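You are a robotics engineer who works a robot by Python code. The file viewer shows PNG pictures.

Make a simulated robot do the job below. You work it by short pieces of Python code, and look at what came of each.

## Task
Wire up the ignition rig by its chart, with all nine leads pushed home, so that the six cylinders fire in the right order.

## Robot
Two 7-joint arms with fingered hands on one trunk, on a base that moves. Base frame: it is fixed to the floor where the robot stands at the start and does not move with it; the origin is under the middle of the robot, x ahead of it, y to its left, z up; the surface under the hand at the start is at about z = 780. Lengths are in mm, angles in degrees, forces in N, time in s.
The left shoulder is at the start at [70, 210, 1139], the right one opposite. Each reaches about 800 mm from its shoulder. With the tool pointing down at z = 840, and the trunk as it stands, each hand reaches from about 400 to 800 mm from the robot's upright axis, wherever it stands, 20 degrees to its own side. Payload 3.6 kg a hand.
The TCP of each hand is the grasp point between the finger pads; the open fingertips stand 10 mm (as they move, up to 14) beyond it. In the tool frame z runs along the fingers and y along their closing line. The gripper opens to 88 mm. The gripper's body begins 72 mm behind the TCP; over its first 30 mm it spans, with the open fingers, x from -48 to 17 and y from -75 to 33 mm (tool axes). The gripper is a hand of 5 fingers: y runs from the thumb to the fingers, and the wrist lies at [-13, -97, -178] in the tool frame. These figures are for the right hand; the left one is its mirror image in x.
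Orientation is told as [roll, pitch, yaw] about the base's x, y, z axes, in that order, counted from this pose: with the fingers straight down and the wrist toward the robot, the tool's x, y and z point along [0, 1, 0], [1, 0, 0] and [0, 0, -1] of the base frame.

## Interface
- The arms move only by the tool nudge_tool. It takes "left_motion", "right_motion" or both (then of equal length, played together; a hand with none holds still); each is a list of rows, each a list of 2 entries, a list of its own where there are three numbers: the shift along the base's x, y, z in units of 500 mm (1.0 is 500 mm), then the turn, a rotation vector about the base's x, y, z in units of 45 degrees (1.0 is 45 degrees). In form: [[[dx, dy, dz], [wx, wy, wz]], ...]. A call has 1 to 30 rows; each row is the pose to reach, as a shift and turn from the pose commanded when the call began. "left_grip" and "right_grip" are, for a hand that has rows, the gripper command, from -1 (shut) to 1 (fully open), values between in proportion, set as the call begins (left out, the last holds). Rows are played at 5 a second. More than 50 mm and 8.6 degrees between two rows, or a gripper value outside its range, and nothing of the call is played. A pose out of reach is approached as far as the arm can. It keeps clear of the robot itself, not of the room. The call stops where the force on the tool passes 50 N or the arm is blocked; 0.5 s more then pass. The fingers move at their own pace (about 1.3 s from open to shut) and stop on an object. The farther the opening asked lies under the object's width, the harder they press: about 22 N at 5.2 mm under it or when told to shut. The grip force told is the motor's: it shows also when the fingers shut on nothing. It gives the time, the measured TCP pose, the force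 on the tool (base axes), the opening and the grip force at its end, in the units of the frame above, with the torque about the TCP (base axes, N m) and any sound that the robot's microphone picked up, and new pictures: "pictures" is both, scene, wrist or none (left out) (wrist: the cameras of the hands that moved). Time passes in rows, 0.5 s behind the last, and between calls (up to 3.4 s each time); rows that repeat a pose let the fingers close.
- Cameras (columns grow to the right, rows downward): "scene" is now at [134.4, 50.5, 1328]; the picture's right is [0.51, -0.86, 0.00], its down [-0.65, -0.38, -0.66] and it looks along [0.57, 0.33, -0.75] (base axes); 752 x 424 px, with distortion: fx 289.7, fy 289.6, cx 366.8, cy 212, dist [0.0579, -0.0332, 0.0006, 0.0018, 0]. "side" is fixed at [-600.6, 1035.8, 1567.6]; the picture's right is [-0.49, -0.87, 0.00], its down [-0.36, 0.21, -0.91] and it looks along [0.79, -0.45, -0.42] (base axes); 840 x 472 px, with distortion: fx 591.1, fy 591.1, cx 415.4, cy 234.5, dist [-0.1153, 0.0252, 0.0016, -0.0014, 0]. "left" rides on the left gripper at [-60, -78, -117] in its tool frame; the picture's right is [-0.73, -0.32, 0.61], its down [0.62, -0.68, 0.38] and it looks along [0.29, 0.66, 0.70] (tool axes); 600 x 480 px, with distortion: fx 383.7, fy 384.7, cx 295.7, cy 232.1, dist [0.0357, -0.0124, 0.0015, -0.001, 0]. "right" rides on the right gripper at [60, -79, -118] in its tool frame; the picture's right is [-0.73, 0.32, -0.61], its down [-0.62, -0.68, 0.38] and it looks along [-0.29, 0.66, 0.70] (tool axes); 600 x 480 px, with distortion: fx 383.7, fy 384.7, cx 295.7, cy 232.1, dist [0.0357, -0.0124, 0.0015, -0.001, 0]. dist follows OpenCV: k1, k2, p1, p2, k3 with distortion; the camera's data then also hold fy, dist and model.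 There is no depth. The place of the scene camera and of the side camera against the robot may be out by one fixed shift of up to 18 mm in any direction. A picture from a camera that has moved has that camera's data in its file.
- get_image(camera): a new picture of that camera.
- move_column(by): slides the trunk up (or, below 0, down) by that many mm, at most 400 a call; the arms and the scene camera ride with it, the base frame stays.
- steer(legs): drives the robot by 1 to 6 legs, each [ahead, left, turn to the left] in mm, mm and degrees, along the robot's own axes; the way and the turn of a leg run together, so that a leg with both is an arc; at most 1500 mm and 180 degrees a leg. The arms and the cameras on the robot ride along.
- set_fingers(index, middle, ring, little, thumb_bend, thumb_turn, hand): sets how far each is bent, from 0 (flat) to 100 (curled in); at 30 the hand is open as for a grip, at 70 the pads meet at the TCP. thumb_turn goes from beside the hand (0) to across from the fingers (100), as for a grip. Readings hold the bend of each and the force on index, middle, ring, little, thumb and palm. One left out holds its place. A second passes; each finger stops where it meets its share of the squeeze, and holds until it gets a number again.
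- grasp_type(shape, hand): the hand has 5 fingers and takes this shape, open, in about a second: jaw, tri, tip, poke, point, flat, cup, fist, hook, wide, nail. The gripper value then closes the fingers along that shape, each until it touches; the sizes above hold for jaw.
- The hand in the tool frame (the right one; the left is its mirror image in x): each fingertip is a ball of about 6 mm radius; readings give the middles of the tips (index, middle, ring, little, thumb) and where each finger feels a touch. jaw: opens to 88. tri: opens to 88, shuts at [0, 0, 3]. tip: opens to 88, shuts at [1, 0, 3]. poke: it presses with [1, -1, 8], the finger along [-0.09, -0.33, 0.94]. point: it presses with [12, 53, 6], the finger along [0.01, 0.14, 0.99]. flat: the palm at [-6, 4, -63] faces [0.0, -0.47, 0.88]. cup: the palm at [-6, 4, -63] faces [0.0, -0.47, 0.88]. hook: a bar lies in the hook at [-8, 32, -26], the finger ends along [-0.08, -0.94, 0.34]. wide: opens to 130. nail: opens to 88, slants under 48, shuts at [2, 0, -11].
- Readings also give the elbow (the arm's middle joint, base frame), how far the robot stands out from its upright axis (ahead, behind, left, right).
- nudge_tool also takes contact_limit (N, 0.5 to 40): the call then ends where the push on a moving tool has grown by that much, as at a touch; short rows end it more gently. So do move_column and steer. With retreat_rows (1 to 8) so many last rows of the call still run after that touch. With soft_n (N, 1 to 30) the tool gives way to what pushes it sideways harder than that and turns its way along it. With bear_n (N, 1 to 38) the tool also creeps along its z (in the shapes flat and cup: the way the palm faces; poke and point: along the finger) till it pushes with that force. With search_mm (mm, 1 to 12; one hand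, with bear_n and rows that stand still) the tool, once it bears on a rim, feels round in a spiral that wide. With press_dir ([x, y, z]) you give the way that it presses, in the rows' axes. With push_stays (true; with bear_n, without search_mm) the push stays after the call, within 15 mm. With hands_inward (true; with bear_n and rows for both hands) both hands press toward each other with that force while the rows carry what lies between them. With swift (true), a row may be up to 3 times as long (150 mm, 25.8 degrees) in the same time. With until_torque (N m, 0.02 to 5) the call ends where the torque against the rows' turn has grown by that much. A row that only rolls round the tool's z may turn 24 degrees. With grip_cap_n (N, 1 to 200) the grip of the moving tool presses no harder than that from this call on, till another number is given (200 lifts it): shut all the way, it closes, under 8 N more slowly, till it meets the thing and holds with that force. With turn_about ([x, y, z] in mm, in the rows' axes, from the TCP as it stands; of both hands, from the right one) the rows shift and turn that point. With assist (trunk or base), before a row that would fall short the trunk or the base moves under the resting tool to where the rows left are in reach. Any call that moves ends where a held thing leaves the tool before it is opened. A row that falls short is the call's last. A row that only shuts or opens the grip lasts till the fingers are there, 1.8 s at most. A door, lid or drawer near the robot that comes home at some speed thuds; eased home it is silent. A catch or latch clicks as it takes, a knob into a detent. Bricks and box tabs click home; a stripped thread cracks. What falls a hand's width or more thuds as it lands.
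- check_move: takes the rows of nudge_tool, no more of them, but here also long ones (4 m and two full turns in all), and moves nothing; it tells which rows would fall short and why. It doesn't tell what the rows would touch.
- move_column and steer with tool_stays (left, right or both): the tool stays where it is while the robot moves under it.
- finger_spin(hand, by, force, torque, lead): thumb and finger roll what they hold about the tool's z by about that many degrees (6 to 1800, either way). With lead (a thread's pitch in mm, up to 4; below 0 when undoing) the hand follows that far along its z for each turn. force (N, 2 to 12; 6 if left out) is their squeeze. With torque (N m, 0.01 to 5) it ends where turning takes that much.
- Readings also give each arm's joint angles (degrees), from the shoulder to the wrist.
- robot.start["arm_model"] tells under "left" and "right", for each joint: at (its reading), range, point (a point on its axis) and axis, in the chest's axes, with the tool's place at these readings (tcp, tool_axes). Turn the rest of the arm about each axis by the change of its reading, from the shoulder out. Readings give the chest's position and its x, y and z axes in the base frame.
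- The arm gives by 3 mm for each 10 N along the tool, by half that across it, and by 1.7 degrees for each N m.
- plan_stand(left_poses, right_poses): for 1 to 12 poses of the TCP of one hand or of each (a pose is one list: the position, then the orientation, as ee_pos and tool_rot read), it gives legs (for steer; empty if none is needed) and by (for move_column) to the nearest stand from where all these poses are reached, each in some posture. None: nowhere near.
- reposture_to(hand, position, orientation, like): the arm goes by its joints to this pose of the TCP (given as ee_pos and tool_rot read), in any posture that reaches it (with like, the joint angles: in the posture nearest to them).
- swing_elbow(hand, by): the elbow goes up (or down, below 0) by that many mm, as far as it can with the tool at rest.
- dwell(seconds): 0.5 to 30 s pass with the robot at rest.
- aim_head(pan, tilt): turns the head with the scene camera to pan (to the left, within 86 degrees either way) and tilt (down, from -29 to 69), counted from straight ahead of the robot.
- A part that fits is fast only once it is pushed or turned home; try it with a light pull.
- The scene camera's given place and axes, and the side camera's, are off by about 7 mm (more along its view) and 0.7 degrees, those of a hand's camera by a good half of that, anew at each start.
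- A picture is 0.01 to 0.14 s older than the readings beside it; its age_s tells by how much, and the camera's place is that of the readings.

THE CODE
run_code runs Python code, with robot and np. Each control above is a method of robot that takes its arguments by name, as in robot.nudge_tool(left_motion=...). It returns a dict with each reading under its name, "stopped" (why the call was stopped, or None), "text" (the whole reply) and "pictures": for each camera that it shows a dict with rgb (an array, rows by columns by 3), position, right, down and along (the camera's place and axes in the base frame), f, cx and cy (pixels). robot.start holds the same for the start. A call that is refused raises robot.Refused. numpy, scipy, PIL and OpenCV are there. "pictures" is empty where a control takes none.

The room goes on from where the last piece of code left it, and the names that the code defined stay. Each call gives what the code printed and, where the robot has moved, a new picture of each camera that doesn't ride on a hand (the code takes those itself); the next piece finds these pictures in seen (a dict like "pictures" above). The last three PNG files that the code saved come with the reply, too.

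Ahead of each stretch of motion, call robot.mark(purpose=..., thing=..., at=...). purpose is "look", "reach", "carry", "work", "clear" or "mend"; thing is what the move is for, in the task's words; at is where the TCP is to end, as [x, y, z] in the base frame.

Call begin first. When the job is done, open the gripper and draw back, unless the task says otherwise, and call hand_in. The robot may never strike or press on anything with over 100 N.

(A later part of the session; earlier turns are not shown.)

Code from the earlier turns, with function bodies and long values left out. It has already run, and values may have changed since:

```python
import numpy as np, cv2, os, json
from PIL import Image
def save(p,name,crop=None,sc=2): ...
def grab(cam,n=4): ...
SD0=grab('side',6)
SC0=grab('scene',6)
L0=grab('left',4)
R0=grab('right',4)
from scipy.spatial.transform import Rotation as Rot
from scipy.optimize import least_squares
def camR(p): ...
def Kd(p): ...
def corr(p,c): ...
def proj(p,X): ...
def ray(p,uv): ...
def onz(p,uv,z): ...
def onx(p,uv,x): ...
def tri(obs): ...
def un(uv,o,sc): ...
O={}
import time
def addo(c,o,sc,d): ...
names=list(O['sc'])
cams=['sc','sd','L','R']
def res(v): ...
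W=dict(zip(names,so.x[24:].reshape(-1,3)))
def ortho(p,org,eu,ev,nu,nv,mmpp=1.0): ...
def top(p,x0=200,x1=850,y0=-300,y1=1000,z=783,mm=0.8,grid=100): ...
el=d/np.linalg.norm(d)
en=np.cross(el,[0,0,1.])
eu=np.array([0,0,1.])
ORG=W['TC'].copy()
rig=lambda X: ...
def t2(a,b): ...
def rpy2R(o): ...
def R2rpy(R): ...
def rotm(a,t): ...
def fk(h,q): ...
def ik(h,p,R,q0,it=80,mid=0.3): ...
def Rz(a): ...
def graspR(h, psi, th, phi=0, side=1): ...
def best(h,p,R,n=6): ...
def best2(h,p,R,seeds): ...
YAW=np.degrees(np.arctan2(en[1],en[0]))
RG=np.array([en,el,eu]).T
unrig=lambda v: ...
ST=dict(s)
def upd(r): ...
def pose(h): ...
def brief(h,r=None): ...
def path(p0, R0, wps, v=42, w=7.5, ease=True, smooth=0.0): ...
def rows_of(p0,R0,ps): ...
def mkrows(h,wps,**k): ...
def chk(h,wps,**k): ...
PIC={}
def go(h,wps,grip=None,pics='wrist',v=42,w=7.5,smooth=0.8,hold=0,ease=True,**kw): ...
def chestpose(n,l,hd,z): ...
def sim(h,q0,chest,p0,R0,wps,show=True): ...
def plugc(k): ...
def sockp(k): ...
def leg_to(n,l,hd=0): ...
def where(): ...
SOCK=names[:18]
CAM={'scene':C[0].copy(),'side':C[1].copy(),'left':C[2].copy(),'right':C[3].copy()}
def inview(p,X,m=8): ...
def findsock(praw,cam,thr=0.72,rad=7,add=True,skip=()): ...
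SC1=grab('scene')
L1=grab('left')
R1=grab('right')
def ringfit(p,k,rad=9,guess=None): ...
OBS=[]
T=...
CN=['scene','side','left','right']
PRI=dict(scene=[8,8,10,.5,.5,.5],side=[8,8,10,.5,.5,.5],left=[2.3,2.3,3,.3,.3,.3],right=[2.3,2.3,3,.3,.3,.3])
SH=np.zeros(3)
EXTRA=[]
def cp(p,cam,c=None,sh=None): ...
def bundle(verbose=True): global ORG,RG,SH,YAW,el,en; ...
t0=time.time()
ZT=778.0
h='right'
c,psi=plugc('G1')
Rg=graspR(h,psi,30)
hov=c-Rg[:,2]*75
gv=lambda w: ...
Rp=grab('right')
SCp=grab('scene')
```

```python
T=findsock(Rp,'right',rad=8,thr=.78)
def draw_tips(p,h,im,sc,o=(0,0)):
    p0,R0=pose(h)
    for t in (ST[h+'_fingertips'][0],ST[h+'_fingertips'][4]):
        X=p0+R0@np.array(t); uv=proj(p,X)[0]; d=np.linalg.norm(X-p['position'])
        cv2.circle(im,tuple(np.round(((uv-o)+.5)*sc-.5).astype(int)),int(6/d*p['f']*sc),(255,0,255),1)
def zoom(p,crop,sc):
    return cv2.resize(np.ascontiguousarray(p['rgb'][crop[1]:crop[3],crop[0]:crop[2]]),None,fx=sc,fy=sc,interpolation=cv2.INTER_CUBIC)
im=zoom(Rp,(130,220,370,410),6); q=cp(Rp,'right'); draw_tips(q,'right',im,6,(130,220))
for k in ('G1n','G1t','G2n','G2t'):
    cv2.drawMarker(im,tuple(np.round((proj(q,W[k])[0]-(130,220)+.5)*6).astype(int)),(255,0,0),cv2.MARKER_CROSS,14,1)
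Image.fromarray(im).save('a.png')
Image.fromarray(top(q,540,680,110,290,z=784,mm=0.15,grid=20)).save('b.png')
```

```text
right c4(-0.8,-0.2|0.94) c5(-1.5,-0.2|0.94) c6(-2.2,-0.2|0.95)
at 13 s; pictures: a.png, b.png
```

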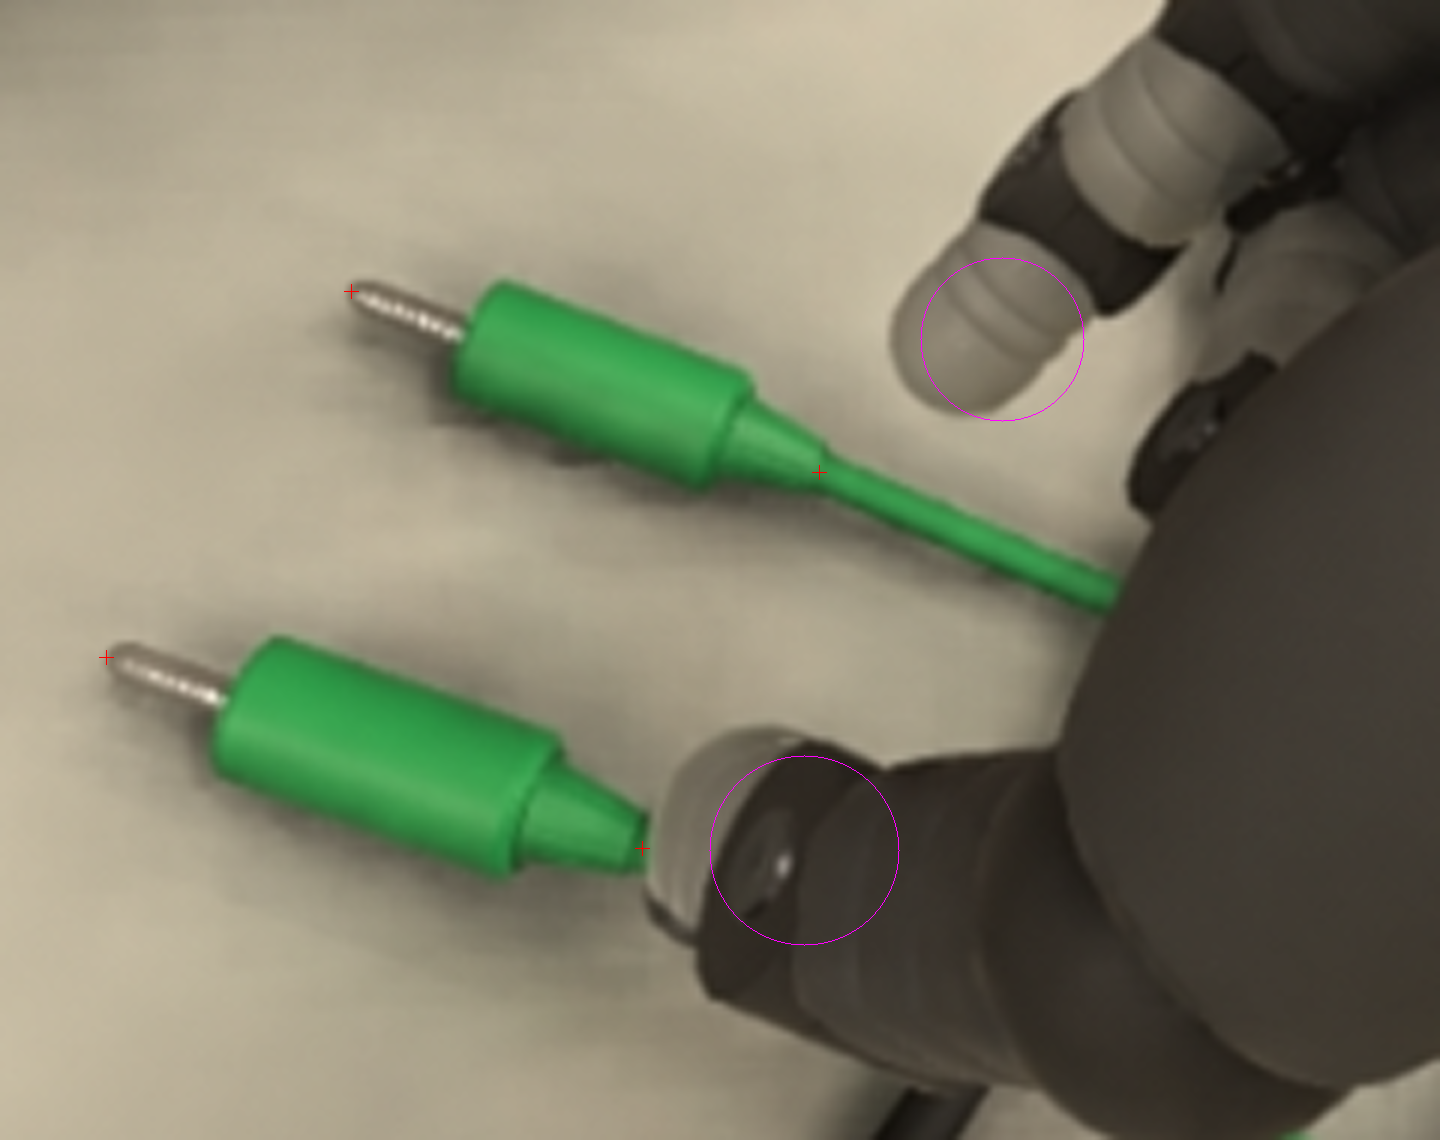

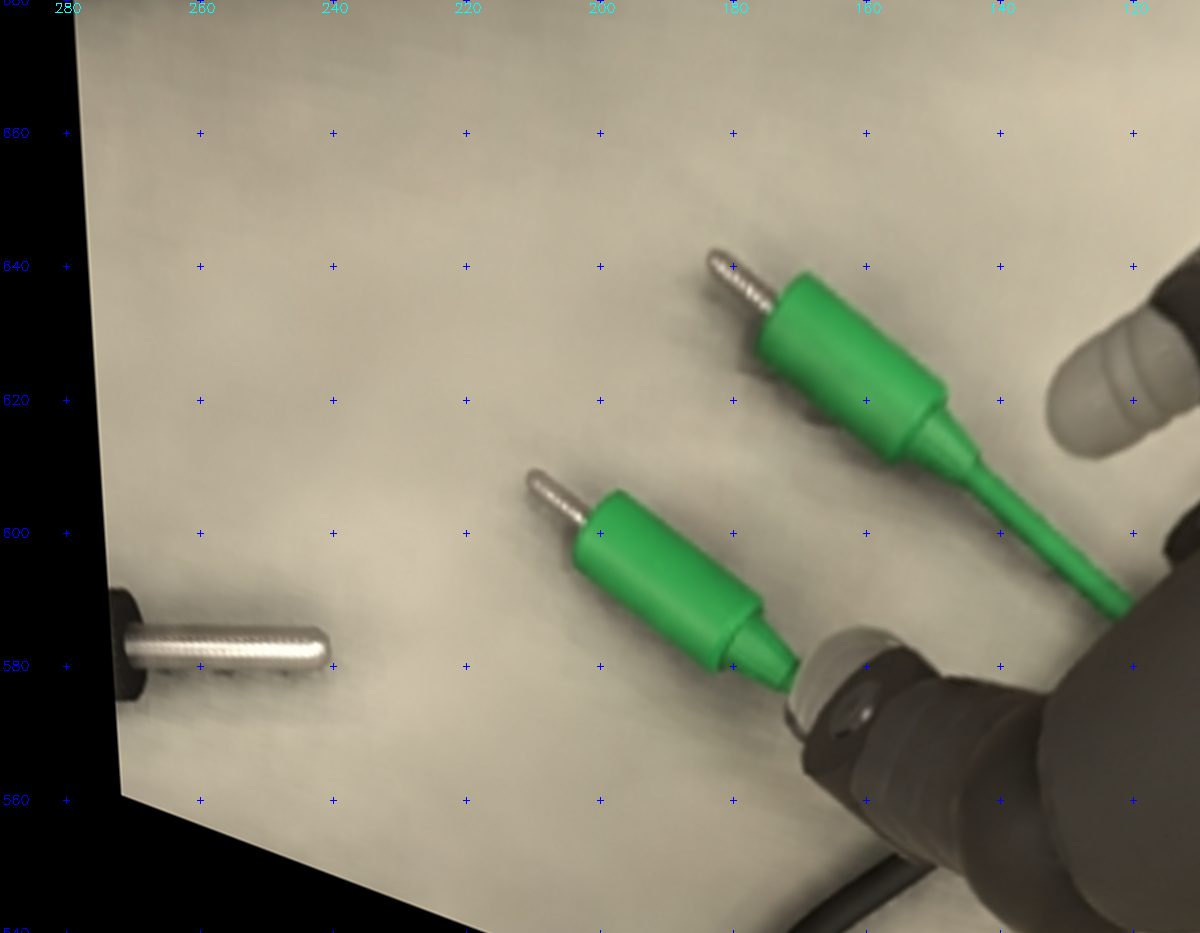

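```python
from scipy.ndimage import map_coordinates, gaussian_filter
OBS[-1][2].update({'G1t':un((110,657),(130,220),6),'G1n':un((640,848),(130,220),6),'G2t':un((352,289),(130,220),6),'G2n':un((822,468),(130,220),6),'A1t':un((175,796),(0,0),2)})
bundle()
DIM={'LV':dict(rb=6.,lb=26.,rp=1.8,lp=15.,lc=10.,r1=4.2,r2=2.6),'HT':dict(rb=8.,lb=26.,rp=3.,lp=30.,lc=10.,r1=6.,r2=4.2)}
def outline(p,F,d,D,parts='pbfr',smin=-99):
    # F: middle of the body's front face, d: unit vector toward the pin tip. returns points and outward helper points
    cam=p['position']; P=[];Q=[]
    def side(s,r):
        A=F+s*d; v=cam-A; v=v-d*(v@d); L=np.linalg.norm(v); v/=L; m=np.cross(d,v); c=r/L
        for sg in (1,-1):
            nn=c*v+sg*np.sqrt(1-c*c)*m; P.append(A+r*nn); Q.append(A+(r+.3)*nn)
    v=cam-F; ax=(v@d); v=v-d*ax; v/=np.linalg.norm(v); m=np.cross(d,v)
    if 'p' in parts:
        for s_ in np.linspace(5,D['lp']-D['rp'],8): side(s_,D['rp'])
        A=F+(D['lp']-D['rp'])*d; w=cam-A; w/=np.linalg.norm(w); e=d-w*(d@w); e/=np.linalg.norm(e); m2=np.cross(e,w)
        for a in np.linspace(-1.1,1.1,7): nn=np.cos(a)*e+np.sin(a)*m2; P.append(A+D['rp']*nn); Q.append(A+(D['rp']+.3)*nn)
    if 'b' in parts:
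        for s_ in np.linspace(-2,max(smin,-D['lb']+2),9): side(s_,D['rb'])
    def arc(s_,r,sgv,out,angs):
        for a in angs:
            nn=np.cos(a)*v*sgv+np.sin(a)*m; tt=-np.sin(a)*v*sgv+np.cos(a)*m; A=F+s_*d+r*nn; w=cam-A
            o=np.cross(tt,w); o/=np.linalg.norm(o); o*=np.sign(o@d*out); P.append(A); Q.append(A+.3*o)
    if 'f' in parts: arc(0,D['rb']-.3,1 if ax<0 else -1,1,[-1.1,-.9,-.7,-.55,.55,.7,.9,1.1])
    if 'r' in parts:
        for s_ in np.linspace(-D['lb']-3,-D['lb']-D['lc']+1,3): side(s_,D['r1']+(D['r2']-D['r1'])*(-D['lb']-s_)/D['lc'])
    return np.array(P),np.array(Q)
def edges(p,P,Q,rng_):
    a=proj(p,P); n=proj(p,Q)-a; n/=np.linalg.norm(n,axis=1)[:,None]; ts=np.arange(-rng_,rng_+.01,.25)
    if '_g' not in p: p['_g']=[gaussian_filter(np.sqrt(p['rgb'][...,c].astype(float))*12,.6) for c in range(3)]
    tg=np.c_[-n[:,1],n[:,0]]
    def smp(o): 
        out=0
        for e in (-1,0,1):
            xy=a[:,None,:]+(ts[None,:,None]+o)*n[:,None,:]+e*tg[:,None,:]; out=out+np.stack([map_coordinates(g,[xy[...,1],xy[...,0]],order=1,mode='nearest') for g in p['_g']],-1)/3
        return out
    G=np.linalg.norm(smp(.5)-smp(-.5),axis=2); i=(G*np.exp(-.5*(ts/(rng_*1.0))**2)).argmax(1)
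    return a+ts[i][:,None]*n,n,np.clip(G[np.arange(len(i)),i]/12,0,1)
def dirv(psi,pit): return Rz(psi)@np.array([np.cos(np.radians(pit)),0,np.sin(np.radians(pit))])
def fitplug(p,mk,x0,sig,D,parts='pbf',smin=-99,rngs=(5,3,2,1.5),xp=None):
    x=np.array(x0,float); xp=x.copy() if xp is None else np.array(xp,float)
    def mod(x):
        o=mk(x); return outline(p,o[0],o[1],o[2] if len(o)>2 else D,parts,smin)
    for rg in rngs:
        P,Q=mod(x); e,n,wt=edges(p,P,Q,rg)
        f=lambda x:np.r_[((proj(p,mod(x)[0])-e)*n).sum(1)*wt/0.6,(x-xp)/sig]
        so=least_squares(f,x,loss='soft_l1'); x=so.x
    cov=np.linalg.inv(so.jac.T@so.jac)
    return x,np.sqrt(np.mean(so.fun[:len(e)]**2))*.6,np.sqrt(np.diag(cov))
def overlay(p,F,d,D,sc=6,half=(90,70),extra=None,parts='pbfr'):
    c=proj(p,F-5*d)[0]; x0=int(np.clip(c[0]-half[0],0,p['rgb'].shape[1]-2*half[0])); y0=int(np.clip(c[1]-half[1],0,p['rgb'].shape[0]-2*half[1]))
    im=zoom(p,(x0,y0,x0+2*half[0],y0+2*half[1]),sc)
    for uv in proj(p,outline(p,F,d,D,parts)[0]): cv2.circle(im,tuple(np.round((uv-(x0,y0)+.5)*sc-.5).astype(int)),2,(255,0,255),-1)
    for X in (extra or []): cv2.drawMarker(im,tuple(np.round((proj(p,X)[0]-(x0,y0)+.5)*sc-.5).astype(int)),(0,255,255),cv2.MARKER_CROSS,16,1)
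    cv2.putText(im,'%d,%d x%d'%(x0,y0,sc),(4,14),0,.5,(0,255,255),1)
    return im
q=cp(Rp,'right'); D=DIM['LV']; c,psi=plugc('G1'); F0=W['G1t']-15*dirv(psi,0)
mk=lambda x:(np.array([x[0],x[1],ZT+6]),dirv(x[2],0),dict(D,rb=x[3],rp=x[4],lp=x[5]))
x,rms,sd=fitplug(q,mk,[F0[0],F0[1],psi,6,1.8,15],[4,4,6,1,.5,2],D); print(x.round(2).tolist(),rms,sd)
Image.fromarray(overlay(q,*mk(x))).save('a.png')
```

```text
rms 0.5 yaw 11.57 ORG [659.5 392.9   0. ] SH [ -0.1 -10.7  -0.2]
scene [np.float64(4.44), np.float64(3.12), np.float64(-4.74), np.float64(0.85), np.float64(-0.81), np.float64(-0.16)]
side [np.float64(3.21), np.float64(7.97), np.float64(2.66), np.float64(-0.08), np.float64(-0.06), np.float64(0.27)]
left [np.float64(1.64), np.float64(0.98), np.float64(-3.66), np.float64(-0.01), np.float64(0.13), np.float64(-0.0)]
right [np.float64(0.29), np.float64(-3.73), np.float64(0.93), np.float64(0.03), np.float64(-0.41), np.float64(0.38)]
pose resid [0.1 0.  0.1 0.2 0.1 0.1 0.2 0. ] [0.1 0.1 0.3 0.2 0.2 0.3 1.5 0.4]
{'c1': [-0.0, 360.0, 834.2], 'c2': [-0.0, 270.0, 834.2], 'c3': [0.0, 180.0, 834.2], 'c4': [-0.1, -180.1, 834.2], 'c5': [0.0, -270.3, 834.2], 'c6': [-0.0, -360.5, 834.2], 'pts': [0.1, -80.0, 812.3], 'minus': [0.1, -178.9, 975.9], 'plus': [0.0, -231.2, 976.0], 'HT': [0.1, -205.0, 948.0], 'V12': [0.0, -360.4, 964.1], 'T1': [-0.0, -0.0, 938.6], 'T4': [-0.0, -32.8, 919.6], 'T2': [-0.0, -32.8, 881.7], 'T5': [-0.0, -0.0, 862.8], 'T3': [0.0, 32.8, 881.7], 'T6': [-0.0, 32.8, 919.6], 'TC': [0.0, 0.0, 900.7]}
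neck z 785.9816592063513
[600.44, 200.77, 52.62, 6.34, 0.72, 13.1] 0.44660891517530726 [0.1 0.1 0.3 0.1 0.1 0.2]
at 13 s; pictures: a.png
```

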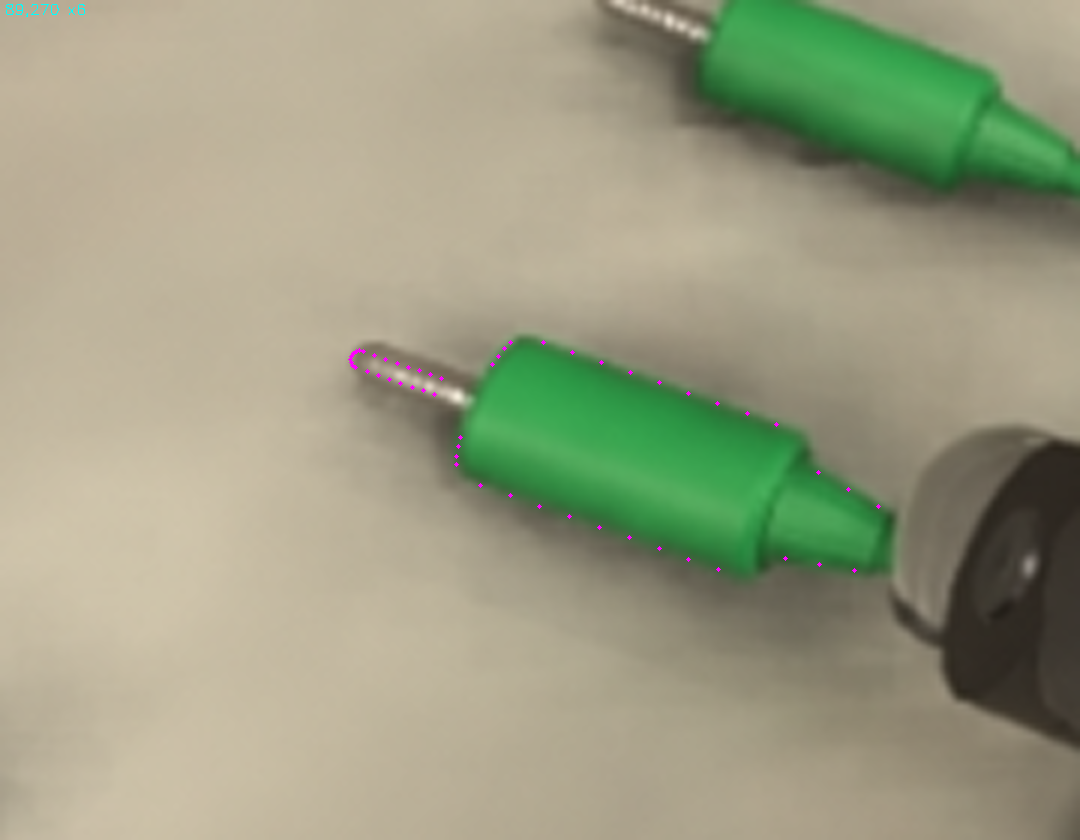

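```python
DIM['LV'].update(rb=6.2,rp=1.8,lp=13.5)
F=np.array([x[0],x[1],ZT+6]); psi=51.5; d=dirv(psi,0)
Rg=graspR(h,psi,30); TIPC=np.array([0.4,0,3.0]); tc=F-14*d; tg=tc-Rg@TIPC; print(tg)
robot.mark(purpose='reach',thing='green lead, first plug',at=tg.tolist())
r=go(h,[(tg+[0,0,25]-8*d,Rg),(tg+[0,0,7],Rg)],v=25,grip=gv(24))
Rp=grab('right',2); q=cp(Rp,'right'); im=overlay(q,F,d,DIM['LV']); Image.fromarray(im).save('a.png'); print(ST['right_fingertips'],ST['right_finger forces'])
```

```text
[590.6 188.4 786.4]
t 14.4 stop None | right [590.9, 188.1, 795.5] [29.9, 0.1, -38.4] F [0.8, 0.4, -0.1] T [0.03, 0.0, -0.02] w 23.8 g 0.0 q [  55.   51. -103.   78.    2.  -39.  152.]
[[-0.1, 18.4, 3.0], [-6.7, -3.6, -39.8], [-20.9, -6.2, -45.6], [-31.3, -7.2, -51.4], [0.2, -18.7, 3.4]] [0.0, 0.1, 0.0, 0.1, 0.1, 0.1]
at 14 s; pictures: scene, side, a.png
```

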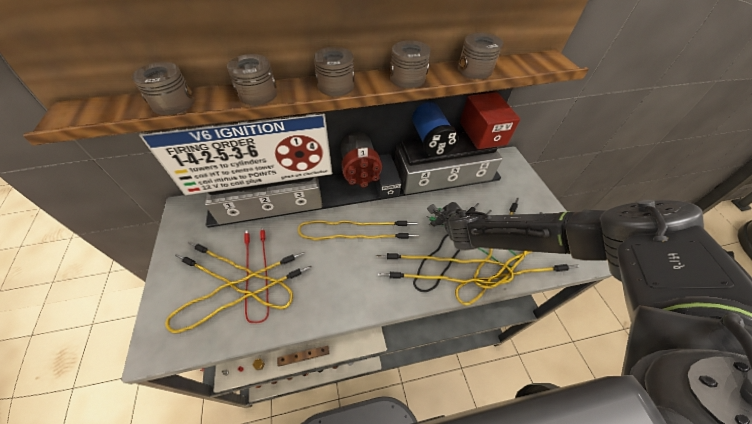

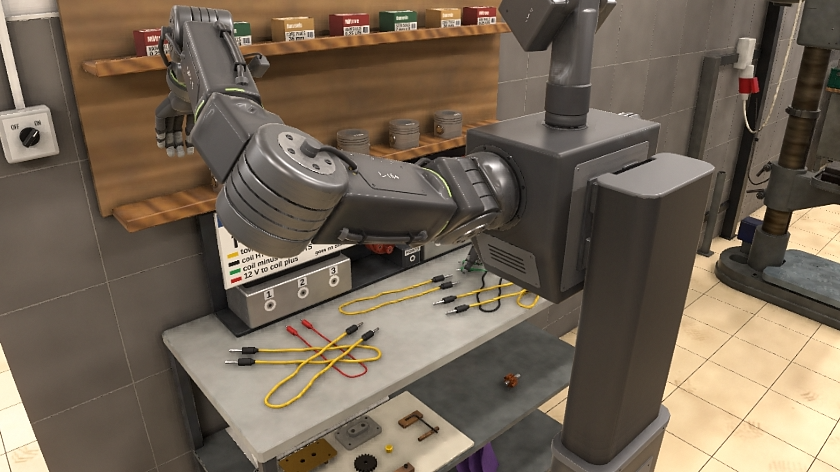

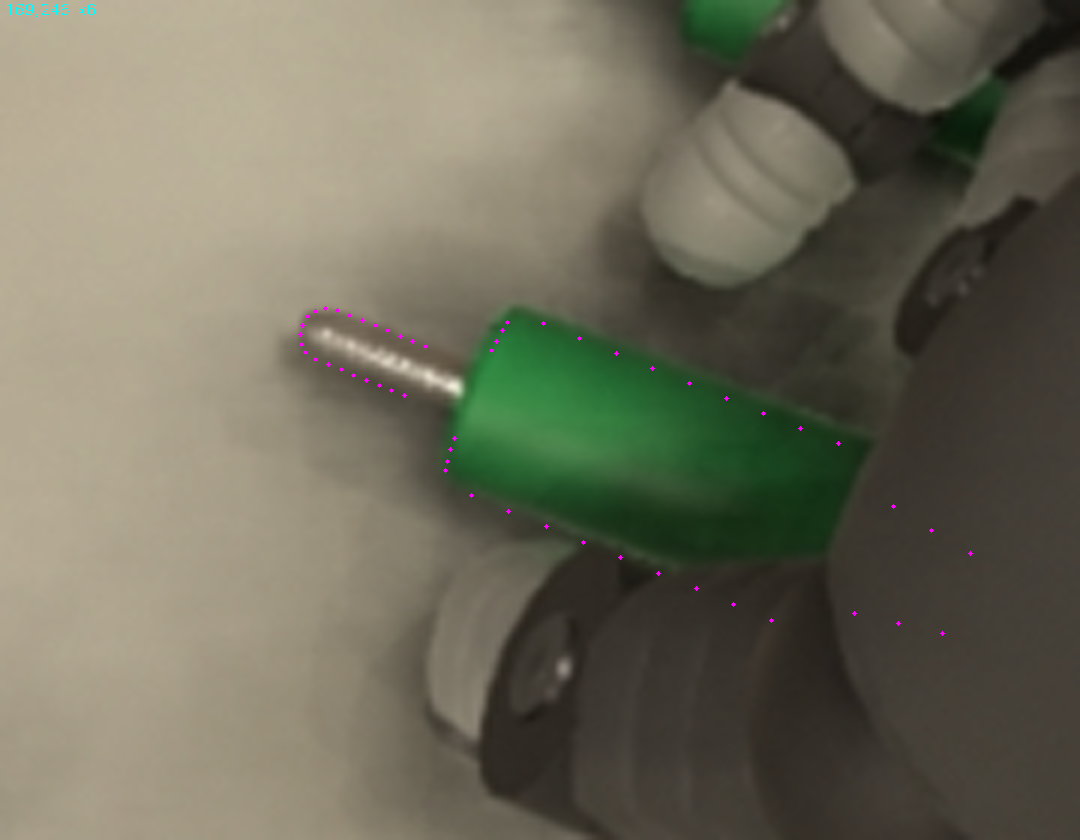

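```python
print(Rp['position'],PIC['right']['position'])
r=go(h,[(tg+[0,0,-4],Rg)],v=1.8,ease=False,contact_limit=1.5); print(r['text'][:300]); print(ST['right_fingertips'],ST['right_finger forces'],[ (k,v) for k,v in r.items() if 'touch' in k])
Rp=grab('right',2); q=cp(Rp,'right'); im=overlay(q,F,d,DIM['LV']); Image.fromarray(im).save('a.png')
```

```text
[525.  233.2 926.1] [525.  233.2 926.1]
t 15.7 stop stopped in row 4 (right hand): the force on the tool changed by as much as was asked; the commanded pose now lies on the row's line, as far along as the tool got | right [590.6, 188.9, 791.2] [29.8, 0.1, -38.5] F [0.0, -0.2, -0.1] T [0.0, -0.01, 0.01] w 23.7 g 0.0 q [  54.   50. -103.   78.    1.  -39.  153.]
time_s: 15.7
left_ee_pos: [244.5, 901.7, 1317.0]
left_tool_rot: [-0.1, 0.1, 11.8]
left_wrist_force: [-0.5, -0.7, -0.2]
left_wrist_torque: [-0.03, 0.02, -0.03]
left_gripper_width: 87.4
left_gripper_force: 0.0
left_shape: jaw
left_bend: [30.0, 30.0, 30.0, 30.0, 30.0, 97.0]
left_finger forces: [0.0, 0.
[[-0.1, 18.4, 3.0], [-6.7, -3.6, -39.8], [-20.9, -6.2, -45.6], [-31.3, -7.2, -51.4], [0.2, -18.7, 3.4]] [0.0, 0.0, 0.0, 0.0, 0.1, 0.0] []
at 16 s; pictures: scene, side, a.png
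```

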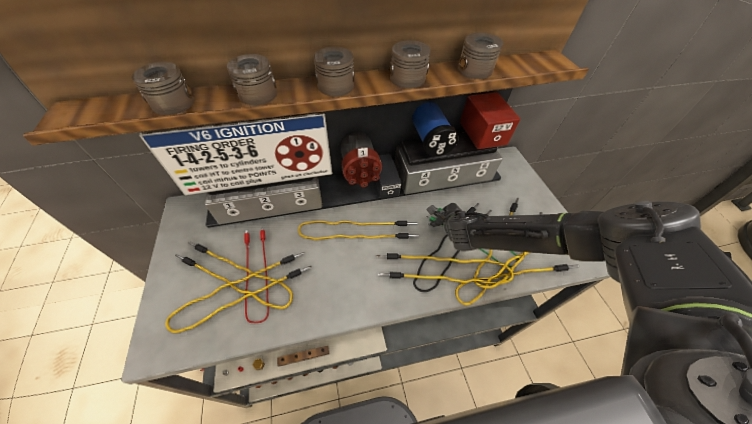

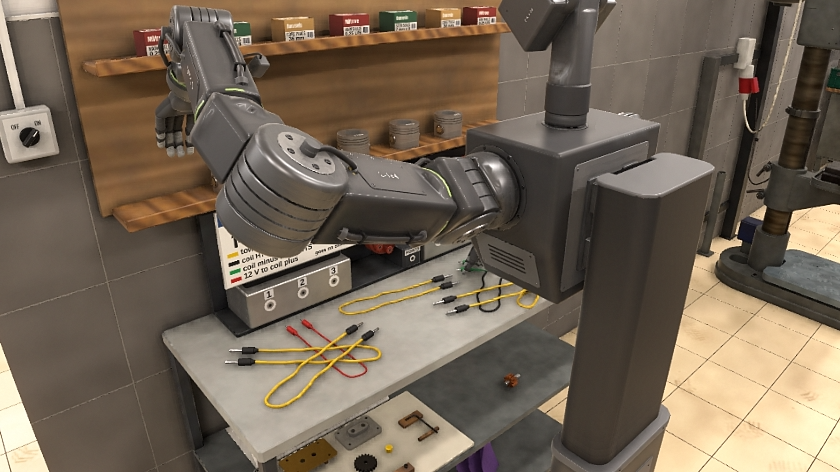

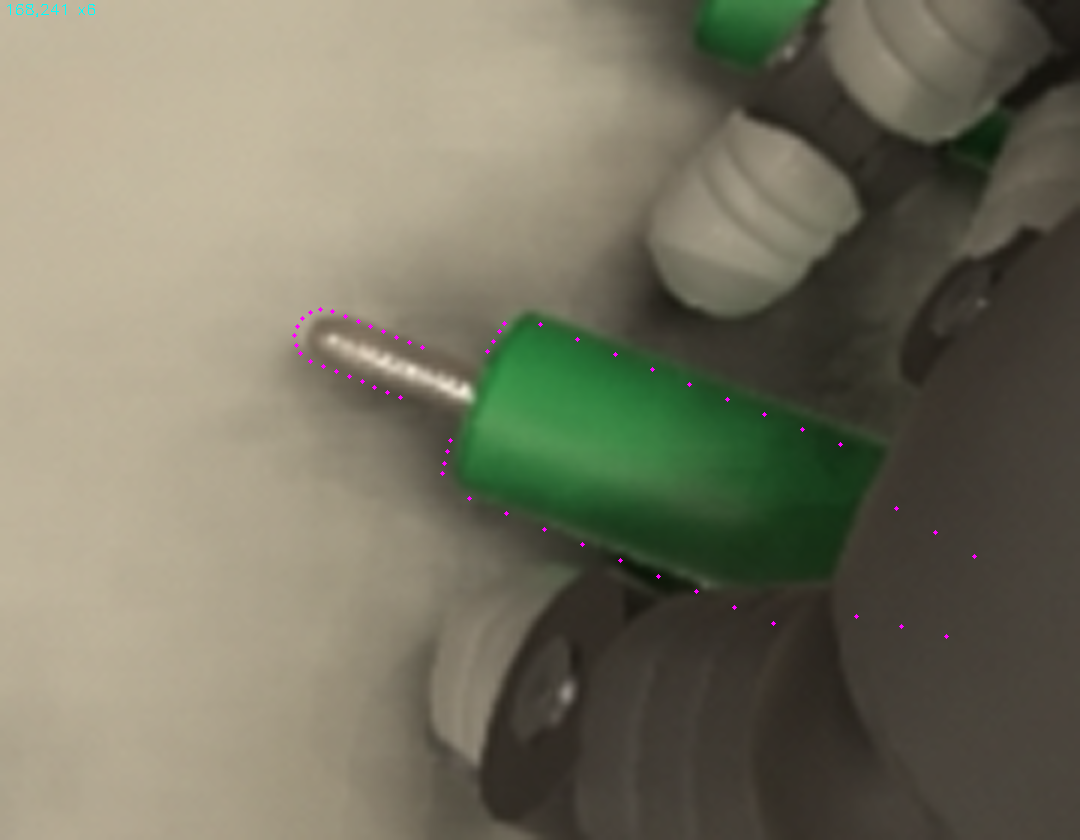

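```python
r=go(h,[(tg+[0,0,-3],Rg)],v=1.5,ease=False,contact_limit=3); print(ST['right_fingertips'],ST['right_finger forces'],[ (k,v) for k,v in r.items() if 'touch' in k or 'feel' in k])
Rp=grab('right',2); q=cp(Rp,'right'); im=overlay(q,F,d,DIM['LV']); Image.fromarray(im).save('a.png')
```

```text
t 16.8 stop stopped in row 3 (right hand): the force on the tool changed by as much as was asked; the commanded pose now lies on the row's line, as far along as the tool got | right [590.9, 188.6, 790.9] [30.2, -0.2, -38.5] F [0.4, 0.0, 1.4] T [0.02, 0.02, -0.01] w 24.8 g 0.0 q [  54.   50. -102.   78.    0.  -39.  153.]
[[-0.1, 18.4, 3.0], [-6.7, -3.6, -39.8], [-20.9, -6.2, -45.6], [-31.3, -7.2, -51.4], [0.2, -18.7, 3.4]] [0.0, 0.0, 0.0, 0.0, 0.6, 0.1] [('right_touch', [None, None, None, None, [-4.7, -20.8, 9.9]])]
at 17 s; pictures: scene, side, a.png
```

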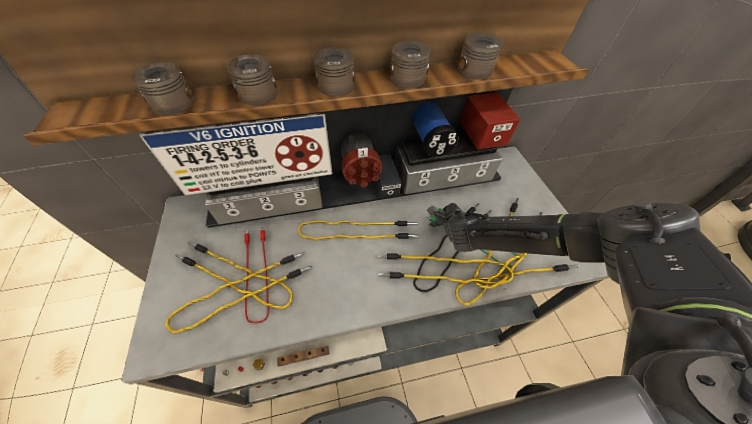

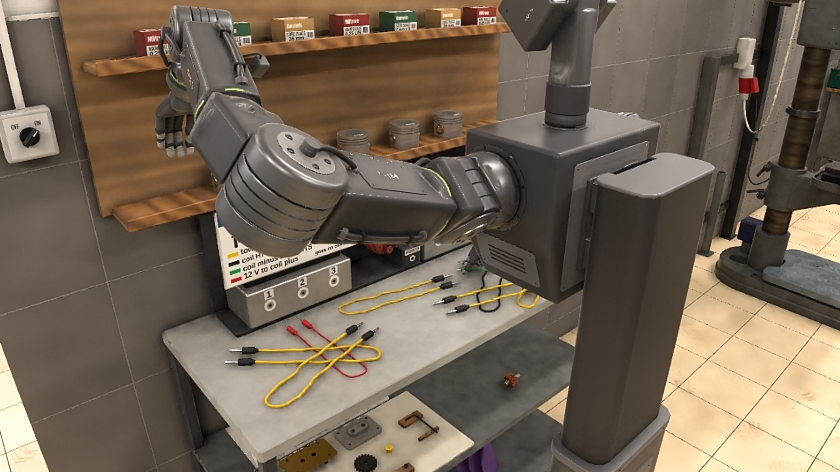

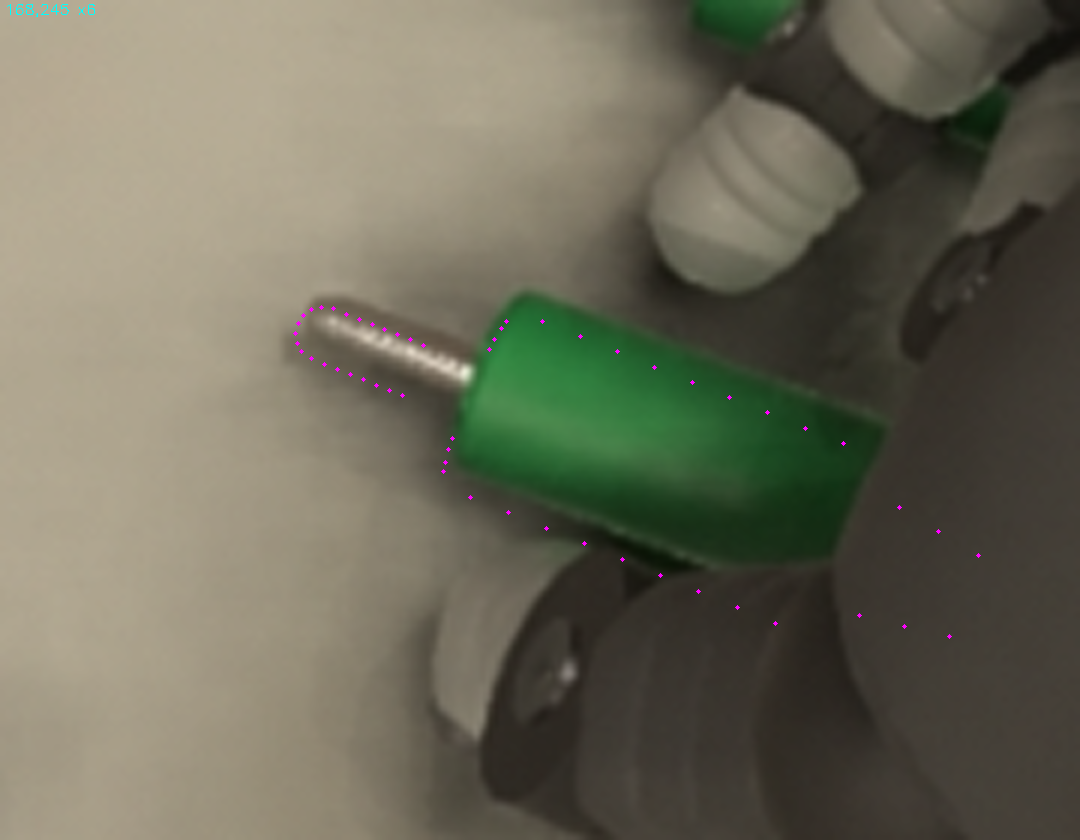

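```python
ZT=780.0
def still(h,n=1,grip=None,pics='none',dz=0,**kw):
    a={h+'_motion':[[[0,0,dz/500],[0,0,0]]]*n}
    if grip is not None: a[h+'_grip']=grip
    r=upd(robot.nudge_tool(pictures=pics,**a,**kw)); brief(h); return r
def fing(h,r): print('tips',ST[h+'_fingertips'][0],ST[h+'_fingertips'][4],'ff',ST[h+'_finger forces'],'touch',r.get(h+'_touch'),[(k,v) for k,v in r.items() if 'sound' in k or 'heard' in k])
r=still(h,1,grip=-1,dz=0.3); fing(h,r)
Rp=grab('right',2); q=cp(Rp,'right'); im=overlay(q,F+[0,0,2],d,DIM['LV']); Image.fromarray(im).save('a.png')
```

```text
t 18.4 stop None | right [590.9, 188.5, 790.8] [30.2, -0.3, -38.5] F [-0.2, 0.7, 1.0] T [-0.02, -0.02, 0.0] w 9.5 g 9.6 q [  54.   50. -102.   78.    0.  -39.  153.]
tips [0.9, 9.9, 3.6] [0.2, -9.0, 2.4] ff [8.7, 0.0, 0.0, 0.0, 8.7, 0.1] touch [[1.1, 6.7, 2.8], None, None, None, [-0.2, -4.6, 1.3]] []
at 18 s; pictures: scene, side, a.png
```

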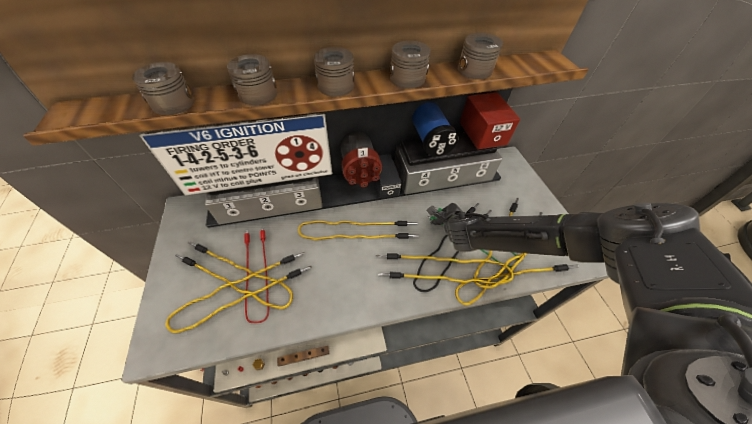

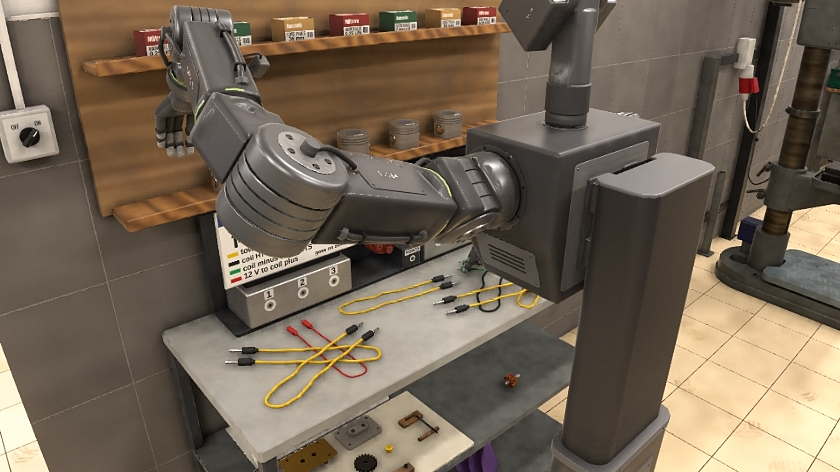

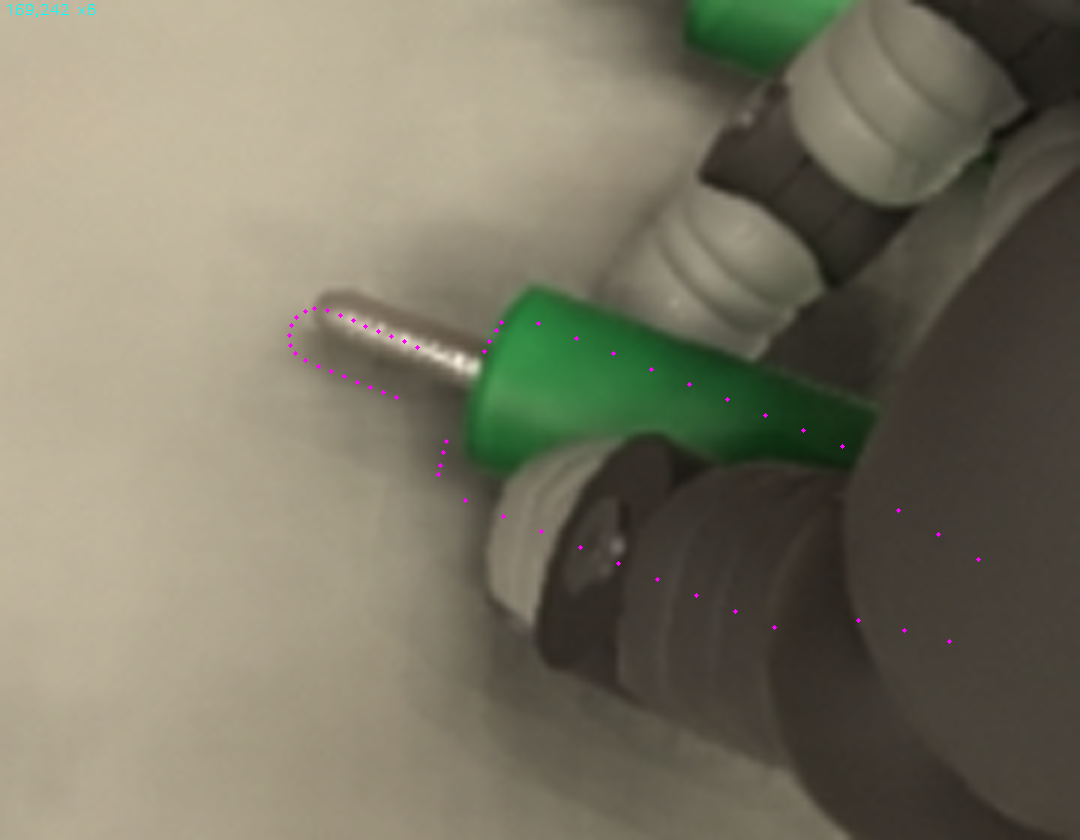

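```python
TOOLCAM={}
def toolcam(praw,h):
    p0,R0=pose(h); q=dict(praw); q.pop('_g',None)
    TOOLCAM.setdefault(h,[]).append((R0.T@(praw['position']-p0),camR(praw)@R0))
    q['position']=np.mean([a for a,b in TOOLCAM[h]],0); q['right'],q['down'],q['along']=np.mean([b for a,b in TOOLCAM[h]],0)
    return cp(q,h)
def tooldir(h,al,be):
    a,b=np.radians([al,be]); sx=1 if h=='right' else -1
    return np.array([sx*np.cos(a)*np.cos(b),np.sin(b),np.sin(a)*np.cos(b)])
def inhand(h,praw,kind,x0=None,parts='pbf',smin=-10,rngs=(6,4,2.5,1.5),ysig=.4):
    q=toolcam(praw,h); D=DIM[kind]; ft=np.array(ST[h+'_fingertips']); m=(ft[0]+ft[4])/2
    def mk(x):
        d=tooldir(h,x[3],x[4]); up=np.cross([0,1.,0],d); up*=-np.sign(up[2])/np.linalg.norm(up)
        return m+x[0]*d+np.array([0,x[1],0])+x[2]*up,d
    xp=[14,0,0,30,0]
    x,rms,sd=fitplug(q,mk,x0 or xp,[6,ysig,3,12,3],D,parts,smin,rngs,xp=xp); F,d=mk(x)
    print('in hand: ahead,y,up,pitch,yaw',x,'rms %.2f'%rms,'sd',sd,'tip',F+D['lp']*d)
    return F,d,overlay(q,F,d,D,half=(100,70))
Ft,dt,im=inhand(h,Rp,'LV'); Image.fromarray(im).save('a.png'); print(TOOLCAM)
def insR(h,dt,phi):
    # tool orientation that lays the held plug's axis along the rig normal, rolled phi toward the hand's own side
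    al=np.degrees(np.arctan2(dt[2],abs(dt[0]))); R=graspR(h,YAW,al,phi*(1 if h=='right' else -1)); a=R@dt
    v=np.cross(a,en); return Rot.from_rotvec(v/np.linalg.norm(v+1e-12)*np.arcsin(np.linalg.norm(v))).as_matrix()@R
def inspose(h,k,Ft,dt,kind,phi,gap):
    R=insR(h,dt,phi); return W[k]-gap*en-R@(Ft+DIM[kind]['lp']*dt),R
p0,R0=pose(h)
for phi in (0,15,30):
    pp,Ri=inspose(h,'pts',Ft,dt,'LV',phi,15); pe,_=inspose(h,'pts',Ft,dt,'LV',phi,-14)
    r=chk(h,[(p0+[0,0,35],R0),(pp-25*en+[0,0,10],Ri),(pp,Ri),(pe,Ri)])
```

```text
in hand: ahead,y,up,pitch,yaw [12.7  1.1 -0.2 36.6  2.9] rms 0.57 sd [0.4 0.9 1.5 1.4 1. ] tip [21.5  2.9 18.8]
{'right': [(array([  60.5,  -78.6, -117.8]), array([[-0.7,  0.3, -0.6],
       [-0.6, -0.7,  0.4],
       [-0.3,  0.7,  0.7]]))]}
9 rows: every row is in reach
right fingertips at the last pose, as now bent (base frame): [[666.0, 304.0, 812.0], [628.0, 307.0, 847.0], [614.0, 306.0, 842.0], [604.0, 305.0, 841.0], [660.0, 322.0, 812.0]]
9 rows: every row is in reach
right fingertips at the last pose, as now bent (base frame): [[666.0, 304.0, 810.0], [630.0, 298.0, 846.0], [615.0, 299.0, 842.0], [605.0, 297.0, 841.0], [660.0, 321.0, 815.0]]
11 rows: every row is in reach
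right fingertips at the last pose, as now bent (base frame): [[666.0, 304.0, 808.0], [632.0, 290.0, 843.0], [617.0, 291.0, 841.0], [607.0, 290.0, 840.0], [660.0, 320.0, 817.0]]
at 18 s; pictures: scene, side, a.png
```

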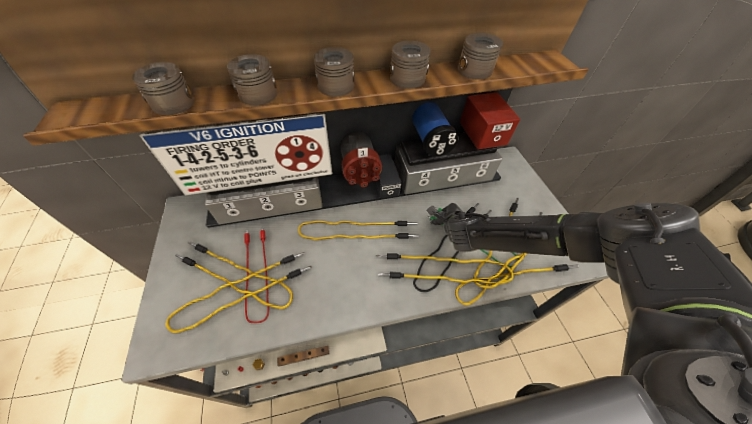

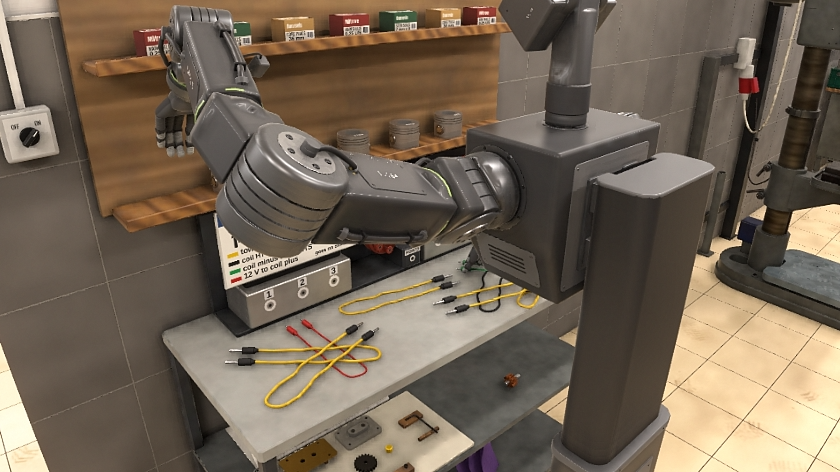

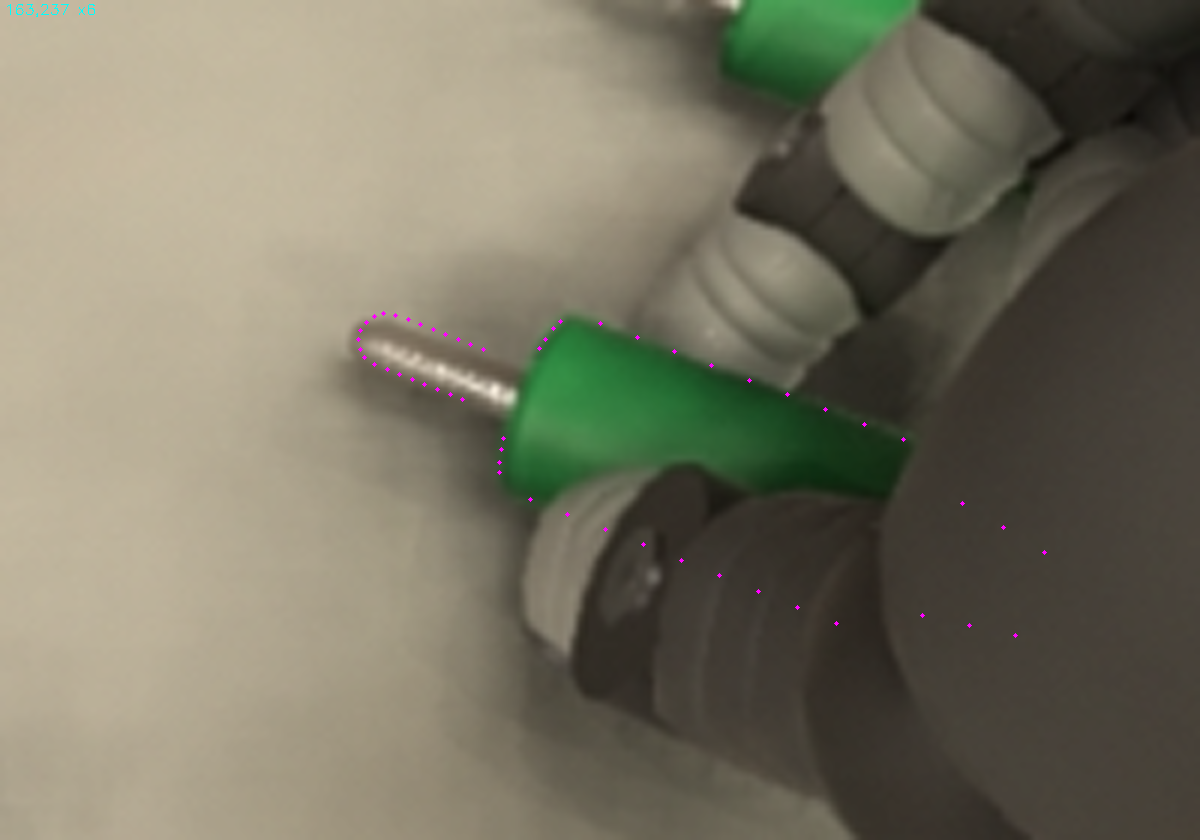

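```python
dt=tooldir(h,31,0); Ft=np.array([.5,.7,2.])+13*dt
pp,Ri=inspose(h,'pts',Ft,dt,'LV',15,15)
robot.mark(purpose='carry',thing='green lead to POINTS',at=pp.tolist())
r=go(h,[(p0+[0,0,35],R0),(pp-22*en+[0,0,10],Ri),(pp,Ri)],v=30,w=6,hold=1); fing(h,r)
Rp=grab('right',3); save(Rp,'a.png'); SCp=grab('scene'); save(SCp,'b.png',(330,130,490,270),7)
```

```text
t 21.2 stop None | right [634.7, 307.2, 814.2] [31.0, 14.8, -78.3] F [-0.5, 0.0, -0.4] T [0.01, 0.03, 0.02] w 10.5 g 9.4 q [ 56.  26. -89.  62.  29. -66. 162.]
tips [2.2, 10.2, 2.8] [1.5, -9.1, 1.8] ff [9.2, 0.0, 0.1, 0.1, 8.9, 0.0] touch [[2.2, 7.1, 3.3], None, None, None, [1.2, -5.0, 1.8]] []
at 23 s; pictures: scene, side, a.png, b.png
```

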